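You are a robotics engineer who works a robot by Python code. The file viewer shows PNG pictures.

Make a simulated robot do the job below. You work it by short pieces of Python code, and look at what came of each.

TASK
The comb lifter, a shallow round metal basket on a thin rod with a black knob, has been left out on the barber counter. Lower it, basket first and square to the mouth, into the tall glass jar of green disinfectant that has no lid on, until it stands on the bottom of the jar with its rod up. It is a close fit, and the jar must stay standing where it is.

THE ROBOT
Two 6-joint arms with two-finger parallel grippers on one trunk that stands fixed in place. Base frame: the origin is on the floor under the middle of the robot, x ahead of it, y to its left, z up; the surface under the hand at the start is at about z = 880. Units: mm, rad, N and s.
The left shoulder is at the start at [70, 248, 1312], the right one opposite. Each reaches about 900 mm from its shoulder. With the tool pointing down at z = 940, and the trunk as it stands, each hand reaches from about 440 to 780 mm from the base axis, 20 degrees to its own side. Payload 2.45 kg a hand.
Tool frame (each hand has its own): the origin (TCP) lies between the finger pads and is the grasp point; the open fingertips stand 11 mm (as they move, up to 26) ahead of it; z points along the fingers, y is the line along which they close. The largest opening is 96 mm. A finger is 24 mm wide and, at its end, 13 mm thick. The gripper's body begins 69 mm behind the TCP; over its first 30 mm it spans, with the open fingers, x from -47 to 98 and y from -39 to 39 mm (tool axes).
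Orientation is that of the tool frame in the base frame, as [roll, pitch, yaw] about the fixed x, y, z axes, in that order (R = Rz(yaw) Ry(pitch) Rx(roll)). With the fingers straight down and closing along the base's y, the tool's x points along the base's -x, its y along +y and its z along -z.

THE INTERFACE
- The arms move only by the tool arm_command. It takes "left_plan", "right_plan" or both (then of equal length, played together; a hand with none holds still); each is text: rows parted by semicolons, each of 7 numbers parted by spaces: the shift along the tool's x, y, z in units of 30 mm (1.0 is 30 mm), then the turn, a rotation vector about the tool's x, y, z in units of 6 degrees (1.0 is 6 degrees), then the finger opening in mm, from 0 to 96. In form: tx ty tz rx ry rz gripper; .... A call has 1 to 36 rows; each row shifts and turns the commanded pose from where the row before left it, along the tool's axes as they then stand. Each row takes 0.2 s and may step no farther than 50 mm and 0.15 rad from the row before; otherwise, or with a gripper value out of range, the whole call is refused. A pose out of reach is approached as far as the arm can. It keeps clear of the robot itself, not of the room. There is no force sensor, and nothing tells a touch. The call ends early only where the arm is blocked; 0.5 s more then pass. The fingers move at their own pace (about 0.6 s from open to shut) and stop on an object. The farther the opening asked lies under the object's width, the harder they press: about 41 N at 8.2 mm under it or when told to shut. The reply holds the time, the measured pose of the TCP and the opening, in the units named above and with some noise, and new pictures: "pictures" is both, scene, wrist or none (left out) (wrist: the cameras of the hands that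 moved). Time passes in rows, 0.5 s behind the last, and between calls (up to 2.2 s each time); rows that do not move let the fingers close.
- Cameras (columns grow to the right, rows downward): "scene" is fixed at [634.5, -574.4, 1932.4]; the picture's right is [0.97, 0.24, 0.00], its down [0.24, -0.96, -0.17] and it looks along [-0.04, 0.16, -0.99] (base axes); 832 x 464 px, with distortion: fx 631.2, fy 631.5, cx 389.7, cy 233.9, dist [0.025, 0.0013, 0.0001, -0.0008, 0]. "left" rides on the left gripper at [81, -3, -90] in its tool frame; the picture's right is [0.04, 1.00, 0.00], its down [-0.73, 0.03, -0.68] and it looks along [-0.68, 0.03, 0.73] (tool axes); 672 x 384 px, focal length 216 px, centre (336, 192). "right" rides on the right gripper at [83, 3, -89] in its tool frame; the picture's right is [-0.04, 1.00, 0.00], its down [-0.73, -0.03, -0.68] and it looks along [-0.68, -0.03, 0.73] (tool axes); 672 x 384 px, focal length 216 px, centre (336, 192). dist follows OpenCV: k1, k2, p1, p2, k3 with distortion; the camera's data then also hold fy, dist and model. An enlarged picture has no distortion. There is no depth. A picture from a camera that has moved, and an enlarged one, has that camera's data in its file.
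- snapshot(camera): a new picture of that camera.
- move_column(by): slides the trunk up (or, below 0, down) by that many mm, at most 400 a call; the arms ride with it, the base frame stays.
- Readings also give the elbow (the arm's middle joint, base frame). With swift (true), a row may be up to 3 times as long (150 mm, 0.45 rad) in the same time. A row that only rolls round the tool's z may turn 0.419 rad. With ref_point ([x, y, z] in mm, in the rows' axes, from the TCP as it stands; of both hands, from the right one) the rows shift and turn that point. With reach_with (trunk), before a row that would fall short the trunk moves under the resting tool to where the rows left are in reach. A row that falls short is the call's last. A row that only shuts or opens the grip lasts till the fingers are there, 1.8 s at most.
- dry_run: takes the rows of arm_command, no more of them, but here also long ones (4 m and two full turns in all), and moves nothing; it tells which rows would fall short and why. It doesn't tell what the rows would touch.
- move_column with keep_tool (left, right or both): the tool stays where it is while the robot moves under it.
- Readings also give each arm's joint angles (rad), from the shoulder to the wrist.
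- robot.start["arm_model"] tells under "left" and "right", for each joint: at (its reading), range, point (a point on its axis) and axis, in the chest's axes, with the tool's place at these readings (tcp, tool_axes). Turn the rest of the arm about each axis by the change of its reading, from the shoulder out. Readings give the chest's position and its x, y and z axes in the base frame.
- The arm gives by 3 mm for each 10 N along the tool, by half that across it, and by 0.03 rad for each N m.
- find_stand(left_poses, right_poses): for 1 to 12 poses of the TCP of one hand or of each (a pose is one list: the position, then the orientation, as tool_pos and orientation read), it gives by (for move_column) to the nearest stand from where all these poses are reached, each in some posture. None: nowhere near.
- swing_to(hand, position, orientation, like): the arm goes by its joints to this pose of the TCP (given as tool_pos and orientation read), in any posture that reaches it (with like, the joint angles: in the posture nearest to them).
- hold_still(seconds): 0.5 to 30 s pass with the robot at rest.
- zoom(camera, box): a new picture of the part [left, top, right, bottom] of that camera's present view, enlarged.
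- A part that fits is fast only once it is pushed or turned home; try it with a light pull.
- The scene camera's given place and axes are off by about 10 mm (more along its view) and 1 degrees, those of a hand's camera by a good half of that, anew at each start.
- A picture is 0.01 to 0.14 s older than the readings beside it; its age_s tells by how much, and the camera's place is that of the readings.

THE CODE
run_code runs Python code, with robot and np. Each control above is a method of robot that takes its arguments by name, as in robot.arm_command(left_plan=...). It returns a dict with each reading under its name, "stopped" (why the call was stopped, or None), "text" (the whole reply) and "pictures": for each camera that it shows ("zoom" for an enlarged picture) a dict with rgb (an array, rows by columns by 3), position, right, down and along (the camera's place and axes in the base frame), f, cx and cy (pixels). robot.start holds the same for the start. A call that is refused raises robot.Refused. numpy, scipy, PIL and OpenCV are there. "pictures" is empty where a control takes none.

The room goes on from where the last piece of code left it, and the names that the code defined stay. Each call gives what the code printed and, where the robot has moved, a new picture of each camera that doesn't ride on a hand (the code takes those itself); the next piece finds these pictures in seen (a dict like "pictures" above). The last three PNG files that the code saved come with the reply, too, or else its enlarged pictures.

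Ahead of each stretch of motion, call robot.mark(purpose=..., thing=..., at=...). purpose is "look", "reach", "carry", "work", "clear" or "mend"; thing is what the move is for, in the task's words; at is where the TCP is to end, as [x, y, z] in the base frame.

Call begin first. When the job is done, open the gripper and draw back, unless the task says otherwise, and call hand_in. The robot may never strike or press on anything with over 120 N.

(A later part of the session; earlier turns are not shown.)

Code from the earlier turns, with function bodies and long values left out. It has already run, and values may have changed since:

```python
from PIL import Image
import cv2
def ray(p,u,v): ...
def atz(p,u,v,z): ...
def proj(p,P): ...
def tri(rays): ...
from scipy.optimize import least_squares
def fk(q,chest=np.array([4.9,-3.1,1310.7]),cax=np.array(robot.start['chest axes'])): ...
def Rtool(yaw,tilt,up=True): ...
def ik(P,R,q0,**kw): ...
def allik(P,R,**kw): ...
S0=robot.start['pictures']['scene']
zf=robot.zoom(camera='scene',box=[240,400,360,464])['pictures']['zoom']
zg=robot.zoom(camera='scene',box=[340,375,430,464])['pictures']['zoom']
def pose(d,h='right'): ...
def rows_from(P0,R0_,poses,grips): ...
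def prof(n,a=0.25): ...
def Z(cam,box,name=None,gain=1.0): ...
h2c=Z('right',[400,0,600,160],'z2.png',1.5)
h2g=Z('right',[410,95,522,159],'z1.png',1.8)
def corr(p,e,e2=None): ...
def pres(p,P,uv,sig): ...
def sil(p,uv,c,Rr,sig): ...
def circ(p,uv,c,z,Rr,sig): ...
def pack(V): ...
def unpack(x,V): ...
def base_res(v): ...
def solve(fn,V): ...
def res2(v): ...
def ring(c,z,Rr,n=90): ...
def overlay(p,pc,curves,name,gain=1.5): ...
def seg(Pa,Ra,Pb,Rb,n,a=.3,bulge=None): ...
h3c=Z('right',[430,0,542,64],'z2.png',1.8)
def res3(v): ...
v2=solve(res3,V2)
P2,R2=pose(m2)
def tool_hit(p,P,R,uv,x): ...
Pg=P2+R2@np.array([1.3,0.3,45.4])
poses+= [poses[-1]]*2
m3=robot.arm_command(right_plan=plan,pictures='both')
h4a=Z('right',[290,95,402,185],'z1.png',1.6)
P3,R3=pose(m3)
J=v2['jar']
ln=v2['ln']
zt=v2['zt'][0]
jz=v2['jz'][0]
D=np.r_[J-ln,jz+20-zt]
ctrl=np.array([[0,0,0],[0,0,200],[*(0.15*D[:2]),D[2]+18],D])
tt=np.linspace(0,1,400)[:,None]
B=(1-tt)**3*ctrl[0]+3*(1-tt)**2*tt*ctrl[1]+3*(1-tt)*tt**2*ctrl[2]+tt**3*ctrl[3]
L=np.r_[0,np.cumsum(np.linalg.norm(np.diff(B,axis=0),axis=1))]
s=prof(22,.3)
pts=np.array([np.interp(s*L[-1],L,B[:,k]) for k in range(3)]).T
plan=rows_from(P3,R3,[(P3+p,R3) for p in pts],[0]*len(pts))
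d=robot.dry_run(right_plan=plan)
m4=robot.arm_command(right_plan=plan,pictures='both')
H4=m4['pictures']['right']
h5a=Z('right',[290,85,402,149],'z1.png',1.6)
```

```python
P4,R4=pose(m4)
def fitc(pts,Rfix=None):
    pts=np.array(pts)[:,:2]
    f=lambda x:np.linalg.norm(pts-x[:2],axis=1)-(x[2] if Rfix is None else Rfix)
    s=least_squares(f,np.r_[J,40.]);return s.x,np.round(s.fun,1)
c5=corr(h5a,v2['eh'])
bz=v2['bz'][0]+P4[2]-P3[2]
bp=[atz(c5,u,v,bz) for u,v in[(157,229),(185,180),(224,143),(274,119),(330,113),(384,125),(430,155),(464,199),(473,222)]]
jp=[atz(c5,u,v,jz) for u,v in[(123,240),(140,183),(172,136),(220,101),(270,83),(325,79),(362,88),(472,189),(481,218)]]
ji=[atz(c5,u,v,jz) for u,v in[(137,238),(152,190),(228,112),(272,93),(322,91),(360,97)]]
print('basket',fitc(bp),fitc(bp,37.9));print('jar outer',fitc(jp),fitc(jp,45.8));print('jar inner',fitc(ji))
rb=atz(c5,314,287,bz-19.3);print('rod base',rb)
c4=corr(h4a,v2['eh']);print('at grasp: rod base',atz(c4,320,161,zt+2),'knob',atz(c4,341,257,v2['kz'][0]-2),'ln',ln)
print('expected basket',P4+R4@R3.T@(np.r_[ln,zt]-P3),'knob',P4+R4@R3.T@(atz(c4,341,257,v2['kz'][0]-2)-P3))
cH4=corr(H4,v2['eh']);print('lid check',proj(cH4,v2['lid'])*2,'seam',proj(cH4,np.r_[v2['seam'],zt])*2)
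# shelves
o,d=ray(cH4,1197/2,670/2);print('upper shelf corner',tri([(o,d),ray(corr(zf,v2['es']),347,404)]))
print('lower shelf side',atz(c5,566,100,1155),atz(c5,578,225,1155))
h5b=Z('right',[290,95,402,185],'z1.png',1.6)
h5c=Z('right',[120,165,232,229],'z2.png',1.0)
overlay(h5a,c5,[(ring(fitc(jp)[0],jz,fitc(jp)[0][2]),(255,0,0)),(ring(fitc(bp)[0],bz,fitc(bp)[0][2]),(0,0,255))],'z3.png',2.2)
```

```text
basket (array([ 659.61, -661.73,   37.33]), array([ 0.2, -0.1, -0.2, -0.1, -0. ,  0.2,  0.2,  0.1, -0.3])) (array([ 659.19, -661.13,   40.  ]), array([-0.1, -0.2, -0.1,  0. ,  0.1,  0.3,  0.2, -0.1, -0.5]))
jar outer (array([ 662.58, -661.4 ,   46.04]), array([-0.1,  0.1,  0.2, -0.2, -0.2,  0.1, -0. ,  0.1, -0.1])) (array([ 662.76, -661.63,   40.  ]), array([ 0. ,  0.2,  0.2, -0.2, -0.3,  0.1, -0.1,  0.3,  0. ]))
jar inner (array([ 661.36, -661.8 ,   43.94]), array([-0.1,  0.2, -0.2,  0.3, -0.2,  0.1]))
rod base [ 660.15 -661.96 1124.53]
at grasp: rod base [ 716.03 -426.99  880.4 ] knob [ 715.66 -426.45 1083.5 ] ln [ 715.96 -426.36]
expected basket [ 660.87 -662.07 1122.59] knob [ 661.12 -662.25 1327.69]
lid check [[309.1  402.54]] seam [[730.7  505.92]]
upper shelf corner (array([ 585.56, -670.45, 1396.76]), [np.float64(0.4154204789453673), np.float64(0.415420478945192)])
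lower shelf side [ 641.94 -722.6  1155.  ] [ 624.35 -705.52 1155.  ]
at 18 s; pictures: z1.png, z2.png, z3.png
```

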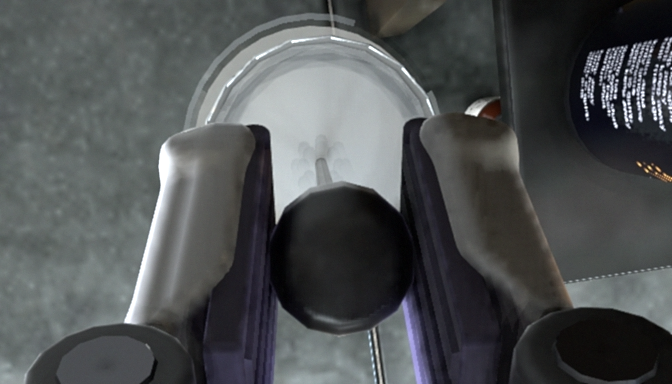

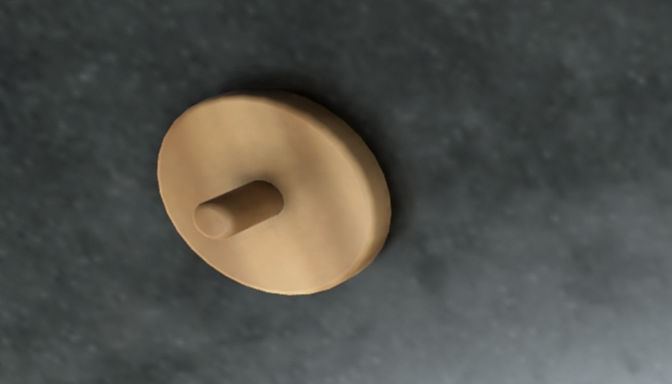

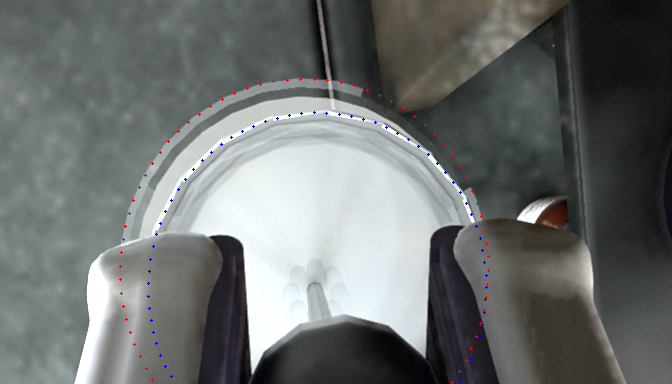

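```python
dz=np.array([2,6,11,17,24,32,42,54,66,78,88,95,98.])
fx=np.array([.3,.7,1]+[1]*10)
cor=np.array([2.9,0.3])
poses=[(P4+np.r_[cor*f,-z],R4) for f,z in zip(fx,dz)]
plan=rows_from(P4,R4,poses,[0]*len(poses))
robot.mark(purpose='carry',thing='comb lifter',at=[660,-657,1100])
m5=robot.arm_command(right_plan=plan,pictures='both');print(m5['text'])
H5=m5['pictures']['right'];Image.fromarray(H5['rgb']).resize((1344,768),Image.LANCZOS).save('h.png')
h6a=Z('right',[283,80,409,152],'z1.png',2.0)
s9=Z('scene',[340,375,430,464],'z2.png',1.8)
```

```text
time: 21.2
left_tool_pos: [680.6, 247.2, 1130.3]
left_orientation: [3.14, 0.0, 3.141]
left_opening: 96.1
left_joint angles: [2.155, 0.0, 0.0, 1.192, 0.0, -0.958, 0.0]
left_elbow: [401.8, 247.5, 1491.1]
right_tool_pos: [659.1, -658.9, 1241.5]
right_orientation: [3.138, -0.434, -0.905]
right_opening: 17.5
right_joint angles: [2.307, 0.621, 0.0, 0.948, -0.7, -0.922, -2.47]
right_elbow: [317.9, -470.5, 1493.8]
right joints allow a turn about the tool's z of: [5.411, -0.524]
trunk travel left (down, up): [-796.0, 44.0]
chest position: [6.6, -2.9, 1311.7]
chest axes: [[1.0, 0.0, -0.0049], [0.0, 1.0, 0.0014], [0.0049, -0.0014, 1.0]]
at 21 s; pictures: scene, h.png, z1.png, z2.png
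```

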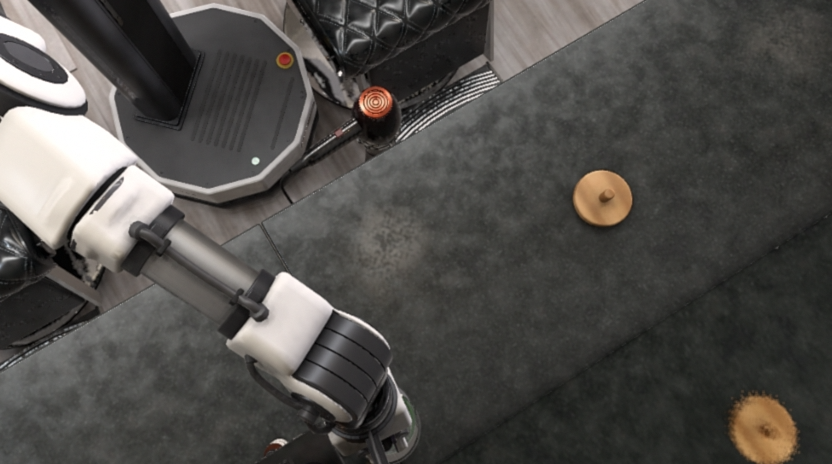

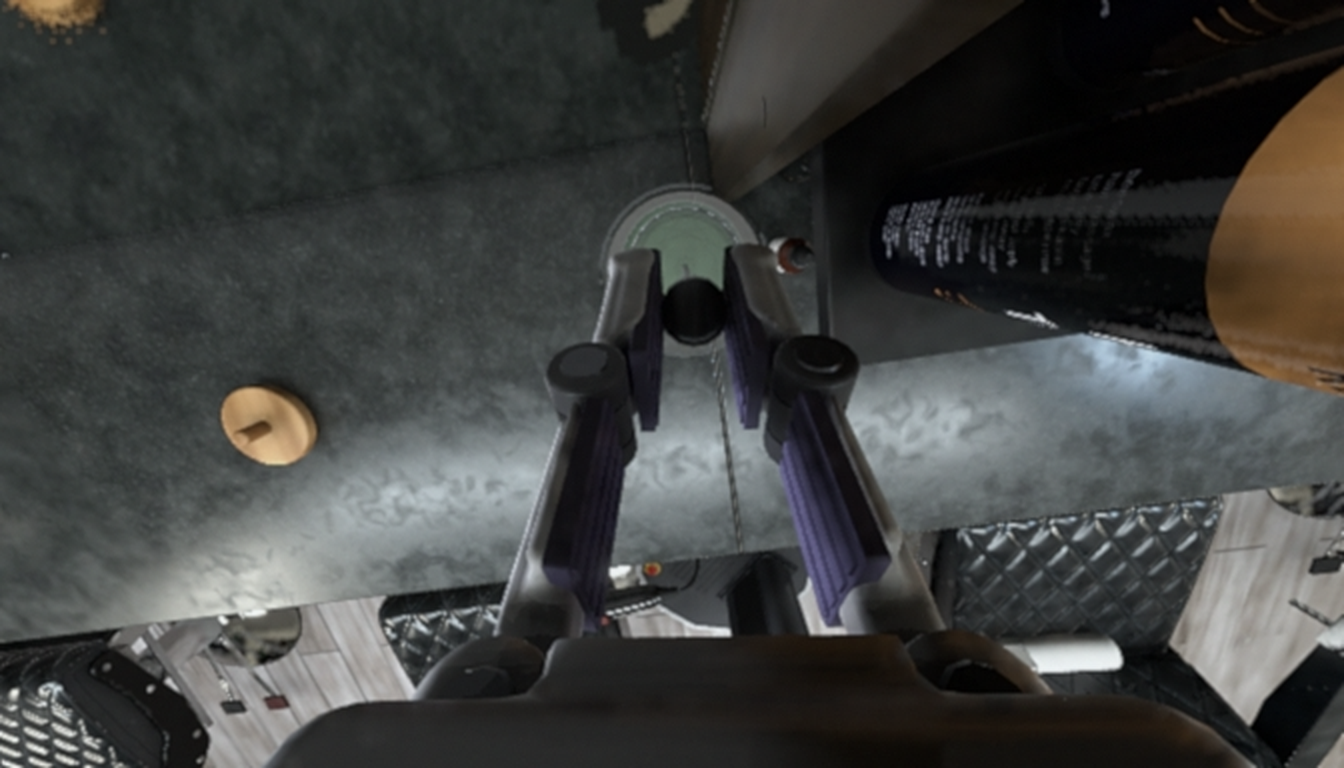

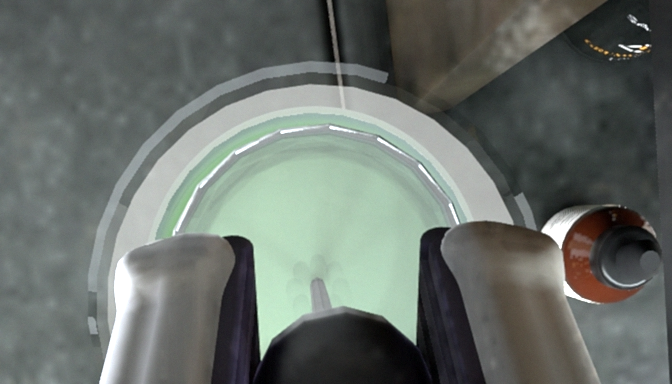

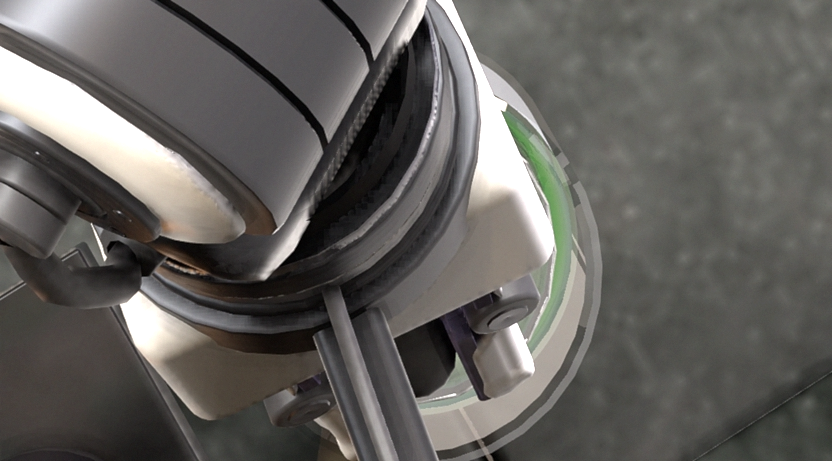

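```python
P5,R5=pose(m5);c6=corr(h6a,v2['eh']);bz=v2['bz'][0]+P5[2]-P3[2]
bp=[atz(c6,u,v,bz) for u,v in[(176,231),(201,186),(236,153),(281,132),(330,127),(378,138),(420,165),(450,204),(458,223)]]
jo=[(89,290),(98,235),(120,178),(160,125),(205,93),(255,70),(320,61),(388,72),(524,193),(536,226)]
jp=[atz(c6,u,v,jz) for u,v in jo]
print('basket',fitc(bp,37.5),'jar',fitc(jp),fitc(jp,46)[0])
print('inner light ring',fitc([atz(c6,u,v,jz) for u,v in[(110,265),(132,200),(165,152),(215,112),(265,92),(320,84),(380,93),(450,135),(505,205)]]))
print('knob',P5+R5@R3.T@(atz(c4,341,257,v2['kz'][0]-2)-P3))
# liquid body: floor height and radius
C2=corr(h3c,v2['eh'],v2['e2']);B1=corr(h2g,v2['eh'],v2['e1']);B1f=corr(h2c,v2['eh'],v2['e1'])
def f(x):
    r=[circ(C2,uv,x[2:4],x[0],x[1],1) for uv in[(133,2),(142,40),(165,84),(200,122),(245,143),(295,149),(345,140)]]
    r+=[circ(B1,uv,x[2:4],x[0],x[1],1) for uv in[(215,311),(250,323),(290,327),(330,321),(365,303)]]
    r+=[sil(C2,(570,2),x[2:4],x[1],1),sil(C2,(450,80),x[2:4],x[1],1),sil(B1f,(250,122),x[2:4],x[1],1),sil(B1f,(405,150),x[2:4],x[1],1),(x[2:4]-J)/1.]
    return np.concatenate(r)
s=least_squares(f,[885,41,*J]);print(s.x,np.round(s.fun,1),'counter',zt)
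```

```text
basket (array([ 663.06, -662.5 ,   40.  ]), array([-0. , -0.1, -0.1, -0. ,  0. ,  0.1,  0.1, -0. , -0.3])) jar (array([ 663.71, -661.43,   45.85]), array([ 0. , -0.2,  0.1,  0.2, -0.1,  0. , -0. , -0.1,  0.1, -0. ])) [ 663.58 -661.29   40.  ]
inner light ring (array([ 663.78, -661.14,   41.94]), array([ 0. , -0.1,  0. ,  0. , -0.1,  0.1,  0.2, -0.2,  0.1]))
knob [ 663.   -663.57 1230.89]
[ 885.29   42.32  663.63 -662.48] [ 0.2  0.4  0.3  0.5  0.2  0.  -0.  -1.1 -0.   0.3  0.2 -0.1 -0.2 -0.2 -0.5  0.   0.1  0.3] counter 878.4007993672134
at 21 s; pictures: none, as the robot has not moved
```

```python
tot=P5[2]-1099.3
st=np.array([3,8,13,16,17,17,17,15,12,9,6,4,3,2.]);dz=np.cumsum(st)/st.sum()*tot
cor=np.array([0.7,1.6]);fx=np.minimum(1,np.arange(1,len(dz)+1)/4)
poses=[(P5+np.r_[cor*f,-z],R5) for f,z in zip(fx,dz)]
plan=rows_from(P5,R5,poses,[0]*len(poses))
robot.mark(purpose='carry',thing='comb lifter',at=poses[-1][0].round().tolist())
m6=robot.arm_command(right_plan=plan,pictures='both');print(m6['text'])
H6=m6['pictures']['right'];Image.fromarray(H6['rgb']).resize((1344,768),Image.LANCZOS).save('h.png')
h7a=Z('right',[290,95,402,185],'z1.png',2.0)
s10=Z('scene',[340,375,430,464],'z2.png',1.8)
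```

```text
time: 24.3
left_tool_pos: [678.8, 246.4, 1131.9]
left_orientation: [3.14, 0.0, 3.141]
left_opening: 96.1
left_joint angles: [2.155, 0.0, 0.0, 1.192, 0.0, -0.958, 0.0]
left_elbow: [401.8, 247.5, 1491.1]
right_tool_pos: [660.3, -655.8, 1103.4]
right_orientation: [3.138, -0.438, -0.904]
right_opening: 17.5
right_joint angles: [2.093, 0.642, 0.0, 1.028, -0.726, -0.649, -2.361]
right_elbow: [345.2, -472.3, 1435.2]
right joints allow a turn about the tool's z of: [5.411, -0.524]
trunk travel left (down, up): [-796.0, 44.0]
chest position: [4.9, -0.8, 1312.5]
chest axes: [[1.0, 0.0, -0.004], [0.0, 1.0, 0.0008], [0.004, -0.0008, 1.0]]
at 24 s; pictures: scene, h.png, z1.png, z2.png
```

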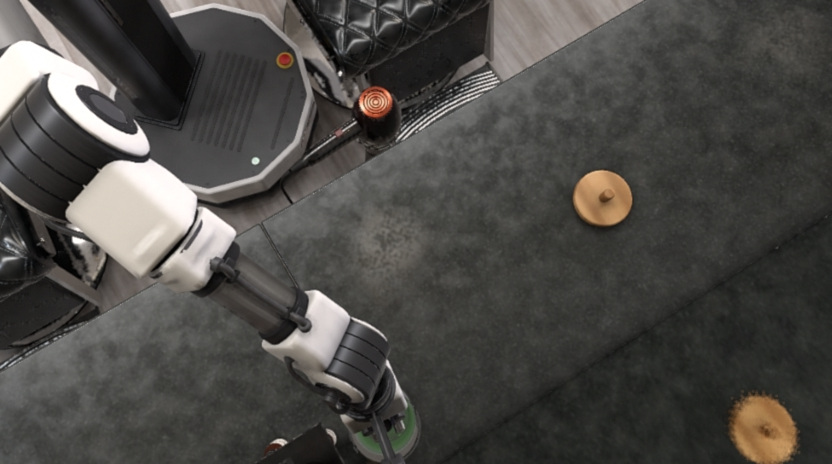

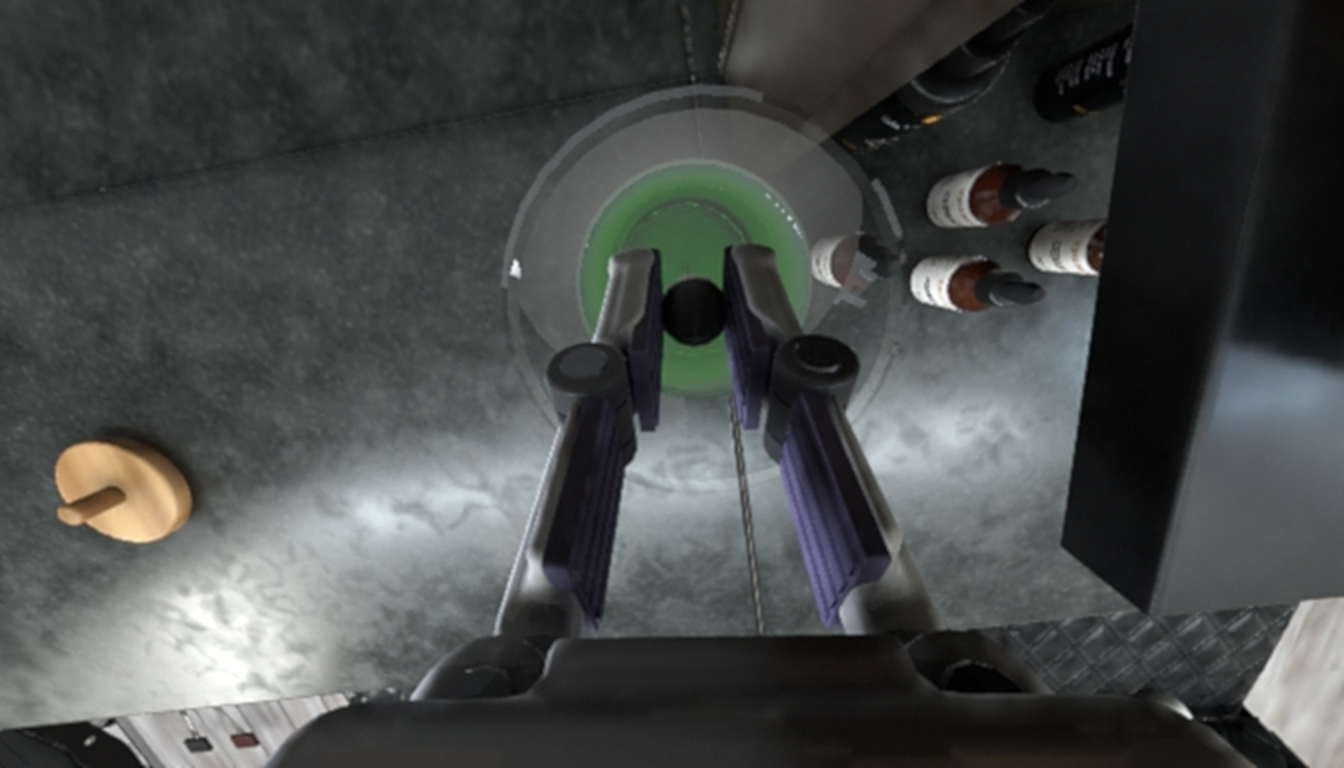

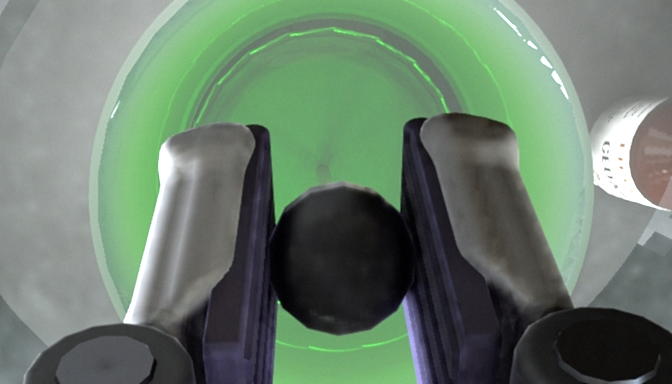

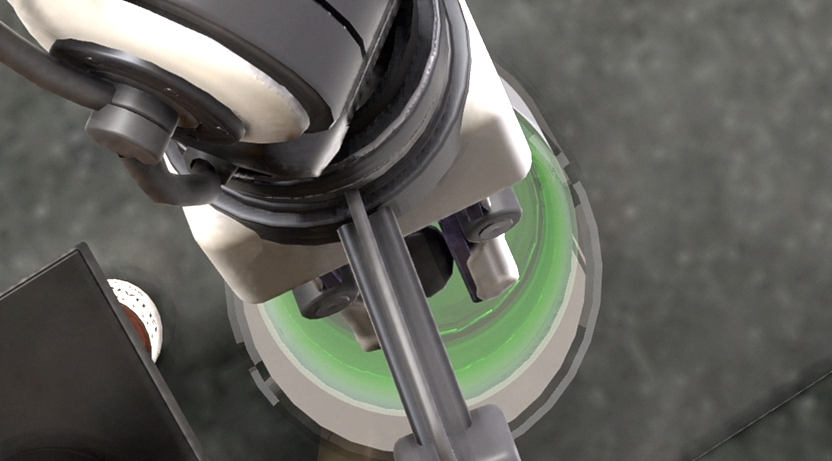

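```python
sn=robot.snapshot(camera='right');print(sn['text']);H7=sn['pictures']['right']
print(H6['position'],H7['position'],h7a['position'])
P6,R6=pose(m6);c7=corr(H6,v2['eh'])
jo=[(503,280),(515,215),(560,145),(620,102),(695,85),(760,91),(878,180),(900,232),(690,491)]
for z in (jz-1,jz,jz+1):print(z,fitc([atz(c7,u/2,v/2,z) for u,v in jo]))
c7a=corr(h7a,v2['eh']);bz=v2['bz'][0]+P6[2]-P3[2]
print('basket rim z',bz,fitc([atz(c7a,u,v,bz) for u,v in[(199,120),(220,78),(250,48),(290,32),(332,29),(378,39),(415,65),(443,100)]]))
print('knob',P6+R6@R3.T@(atz(c4,341,257,v2['kz'][0]-2)-P3))
a=np.hstack([h4a['rgb'][:,150:530],h7a['rgb'][:,150:530]]);Image.fromarray(cv2.convertScaleAbs(a,alpha=2)).save('z1.png')
```

```text
taken
[ 680.6 -687.5 1218.2] [ 680.6 -687.5 1218.2] [ 680.6 -687.5 1218.2]
1102.100542849886 (array([ 663.08, -661.57,   46.83]), array([-0.3,  0.2,  0.2,  0.2, -0.2, -0.1,  0. ,  0.1,  0. ]))
1103.100542849886 (array([ 663.22, -661.67,   46.37]), array([-0.3,  0.2,  0.2,  0.2, -0.2, -0.1,  0. ,  0.1,  0. ]))
1104.100542849886 (array([ 663.36, -661.77,   45.9 ]), array([-0.3,  0.2,  0.2,  0.2, -0.2, -0.1,  0. ,  0.1,  0. ]))
basket rim z 908.9343024508755 (array([ 662.9 , -660.4 ,   41.24]), array([-0.4,  0.2,  0.6, -0. , -0.4, -0.1, -0.2,  0.3]))
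knob [ 664.23 -660.5  1092.81]
at 24 s; pictures: z1.png
```

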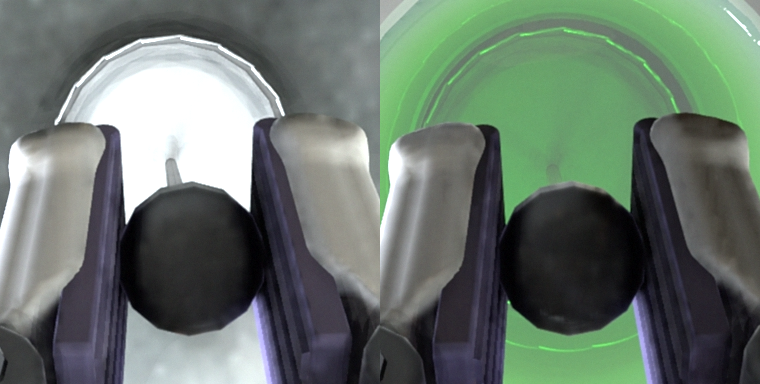

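```python
end=np.array([602,-545,1225.])
Pa=P6+[0,0,3.0]
ctrl=np.array([Pa,Pa+[0,0,70],Pa+[-18,35,115],end])
B=(1-tt)**3*ctrl[0]+3*(1-tt)**2*tt*ctrl[1]+3*(1-tt)*tt**2*ctrl[2]+tt**3*ctrl[3]
L=np.r_[0,np.cumsum(np.linalg.norm(np.diff(B,axis=0),axis=1))]
s=prof(12,.35);pts=np.array([np.interp(s*L[-1],L,B[:,k]) for k in range(3)]).T
grips=[0,26,26]+[26]*7+[40,60,80,96,96]
poses=[(Pa,R6)]*3+[(p,R6) for p in pts]
for (p,_),g in zip(poses,grips):print(p,g)
plan=rows_from(P6,R6,poses,grips)
d=robot.dry_run(right_plan=plan);print(d['text'])
if 'every row is in reach' in d['text']:
    robot.mark(purpose='clear',thing='comb lifter',at=end.tolist())
    m7=robot.arm_command(right_plan=plan,pictures='both');print(m7['text'])
    H8=m7['pictures']['right'];Image.fromarray(H8['rgb']).resize((1344,768),Image.LANCZOS).save('h.png')
    s11=Z('scene',[340,375,430,464],'z2.png',2.0)
```

```text
[ 660.3 -655.8 1106.4] 0
[ 660.3 -655.8 1106.4] 26
[ 660.3 -655.8 1106.4] 26
[ 660.29 -655.78 1109.37] 26
[ 660.12 -655.45 1118.29] 26
[ 659.33 -653.91 1133.06] 26
[ 656.98 -649.38 1153.22] 26
[ 651.92 -639.66 1175.62] 26
[ 644.36 -625.19 1194.44] 26
[ 634.78 -606.96 1208.48] 26
[ 623.98 -586.46 1217.73] 40
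[ 614.48 -568.52 1222.34] 60
[ 607.57 -555.48 1224.21] 80
[ 603.39 -547.62 1224.86] 96
[ 602. -545. 1225.] 96
every row is in reach
time: 28.6
left_tool_pos: [680.0, 247.5, 1131.6]
left_orientation: [3.14, 0.0, 3.141]
left_opening: 96.1
left_joint angles: [2.154, 0.0, 0.0, 1.19, 0.0, -0.96, 0.0]
left_elbow: [401.8, 247.5, 1491.1]
right_tool_pos: [600.6, -545.4, 1220.9]
right_orientation: [3.138, -0.437, -0.905]
right_opening: 96.2
right_joint angles: [2.566, 0.588, 0.0, 1.56, -1.079, -0.784, -1.925]
right_elbow: [264.5, -457.3, 1559.4]
right joints allow a turn about the tool's z of: [4.887, -1.047]
trunk travel left (down, up): [-796.0, 44.0]
chest position: [5.4, -1.2, 1312.3]
chest axes: [[1.0, 0.0, -0.0044], [0.0, 1.0, 0.0011], [0.0044, -0.0011, 1.0]]
at 29 s; pictures: scene, h.png, z2.png
```

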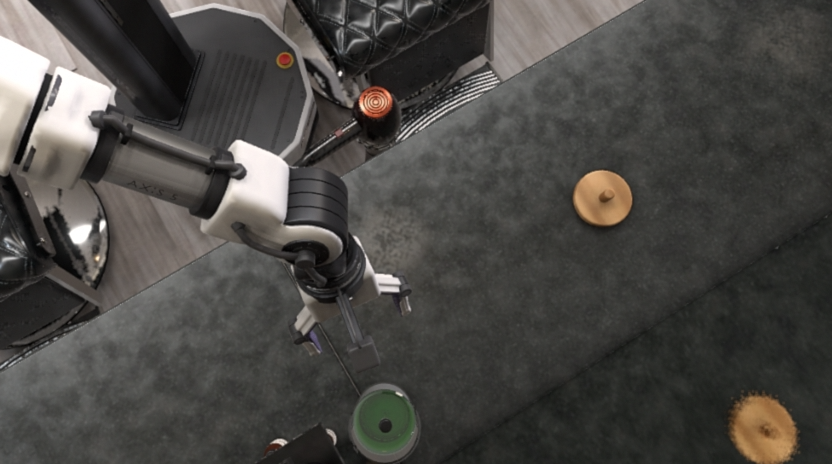

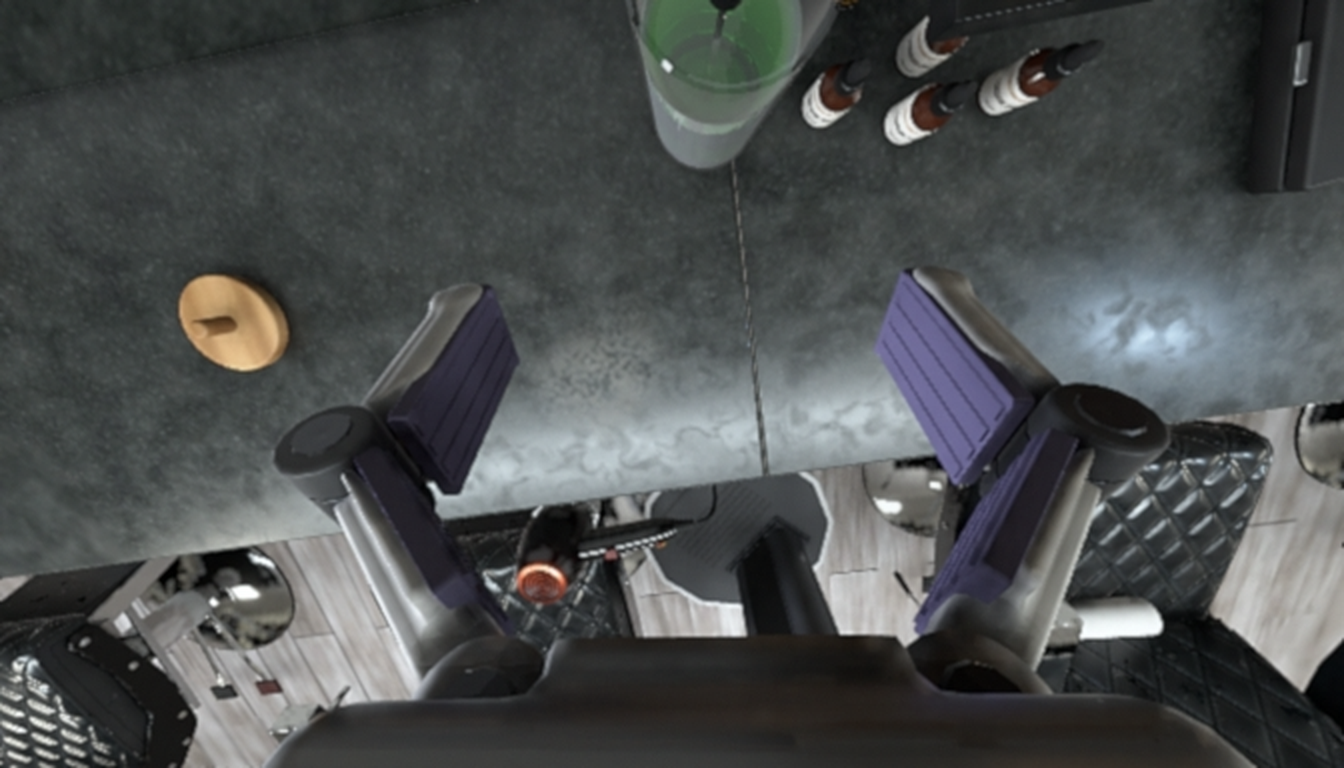

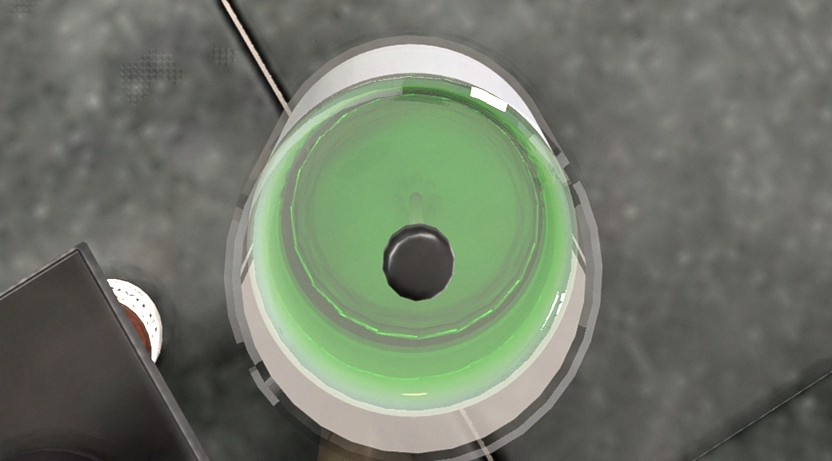

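```python
h8=Z('right',[305,0,417,90],'z1.png',1.8)
cs=corr(s11,v2['es']);ch=corr(H8,v2['eh'])
print('knob xy at expected top',atz(cs,418,262,1092),'jar',J)
for z in(1085,1092,1100):print(z,proj(corr(h8,v2['eh']),ring(atz(cs,418,262,1092)[:2],z-9.5,8.8))[:,1].max())
a=zg['rgb'].astype(float).mean(2);b=s11['rgb'].astype(float).mean(2)
print('rim shift px',cv2.phaseCorrelate(a[200:400,578:625].copy(),b[200:400,578:625].copy()))
df=np.abs(S0['rgb'].astype(int)-seen['scene']['rgb']).max(2).astype(np.uint8);Image.fromarray(cv2.convertScaleAbs(df,alpha=4)).save('z3.png')
```

```text
knob xy at expected top [ 664.37 -661.03 1092.  ] jar [ 663.51 -662.81]
1085 41.955514694871
1092 25.97065129255327
1100 6.320898553503412
rim shift px ((0.031346718425293574, -0.019875848660021234), 0.9180863146030153)
at 29 s; pictures: z1.png, z3.png
```

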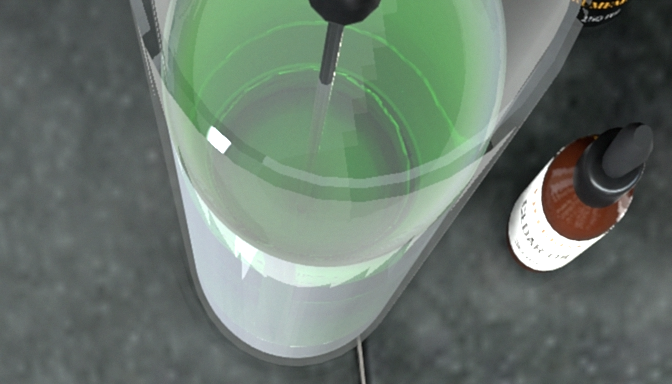

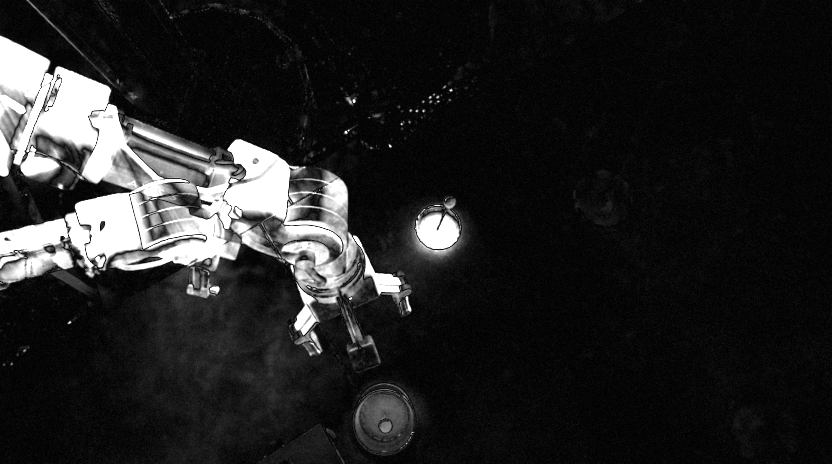

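Request:
hand_in()

```text
Handed in.
```

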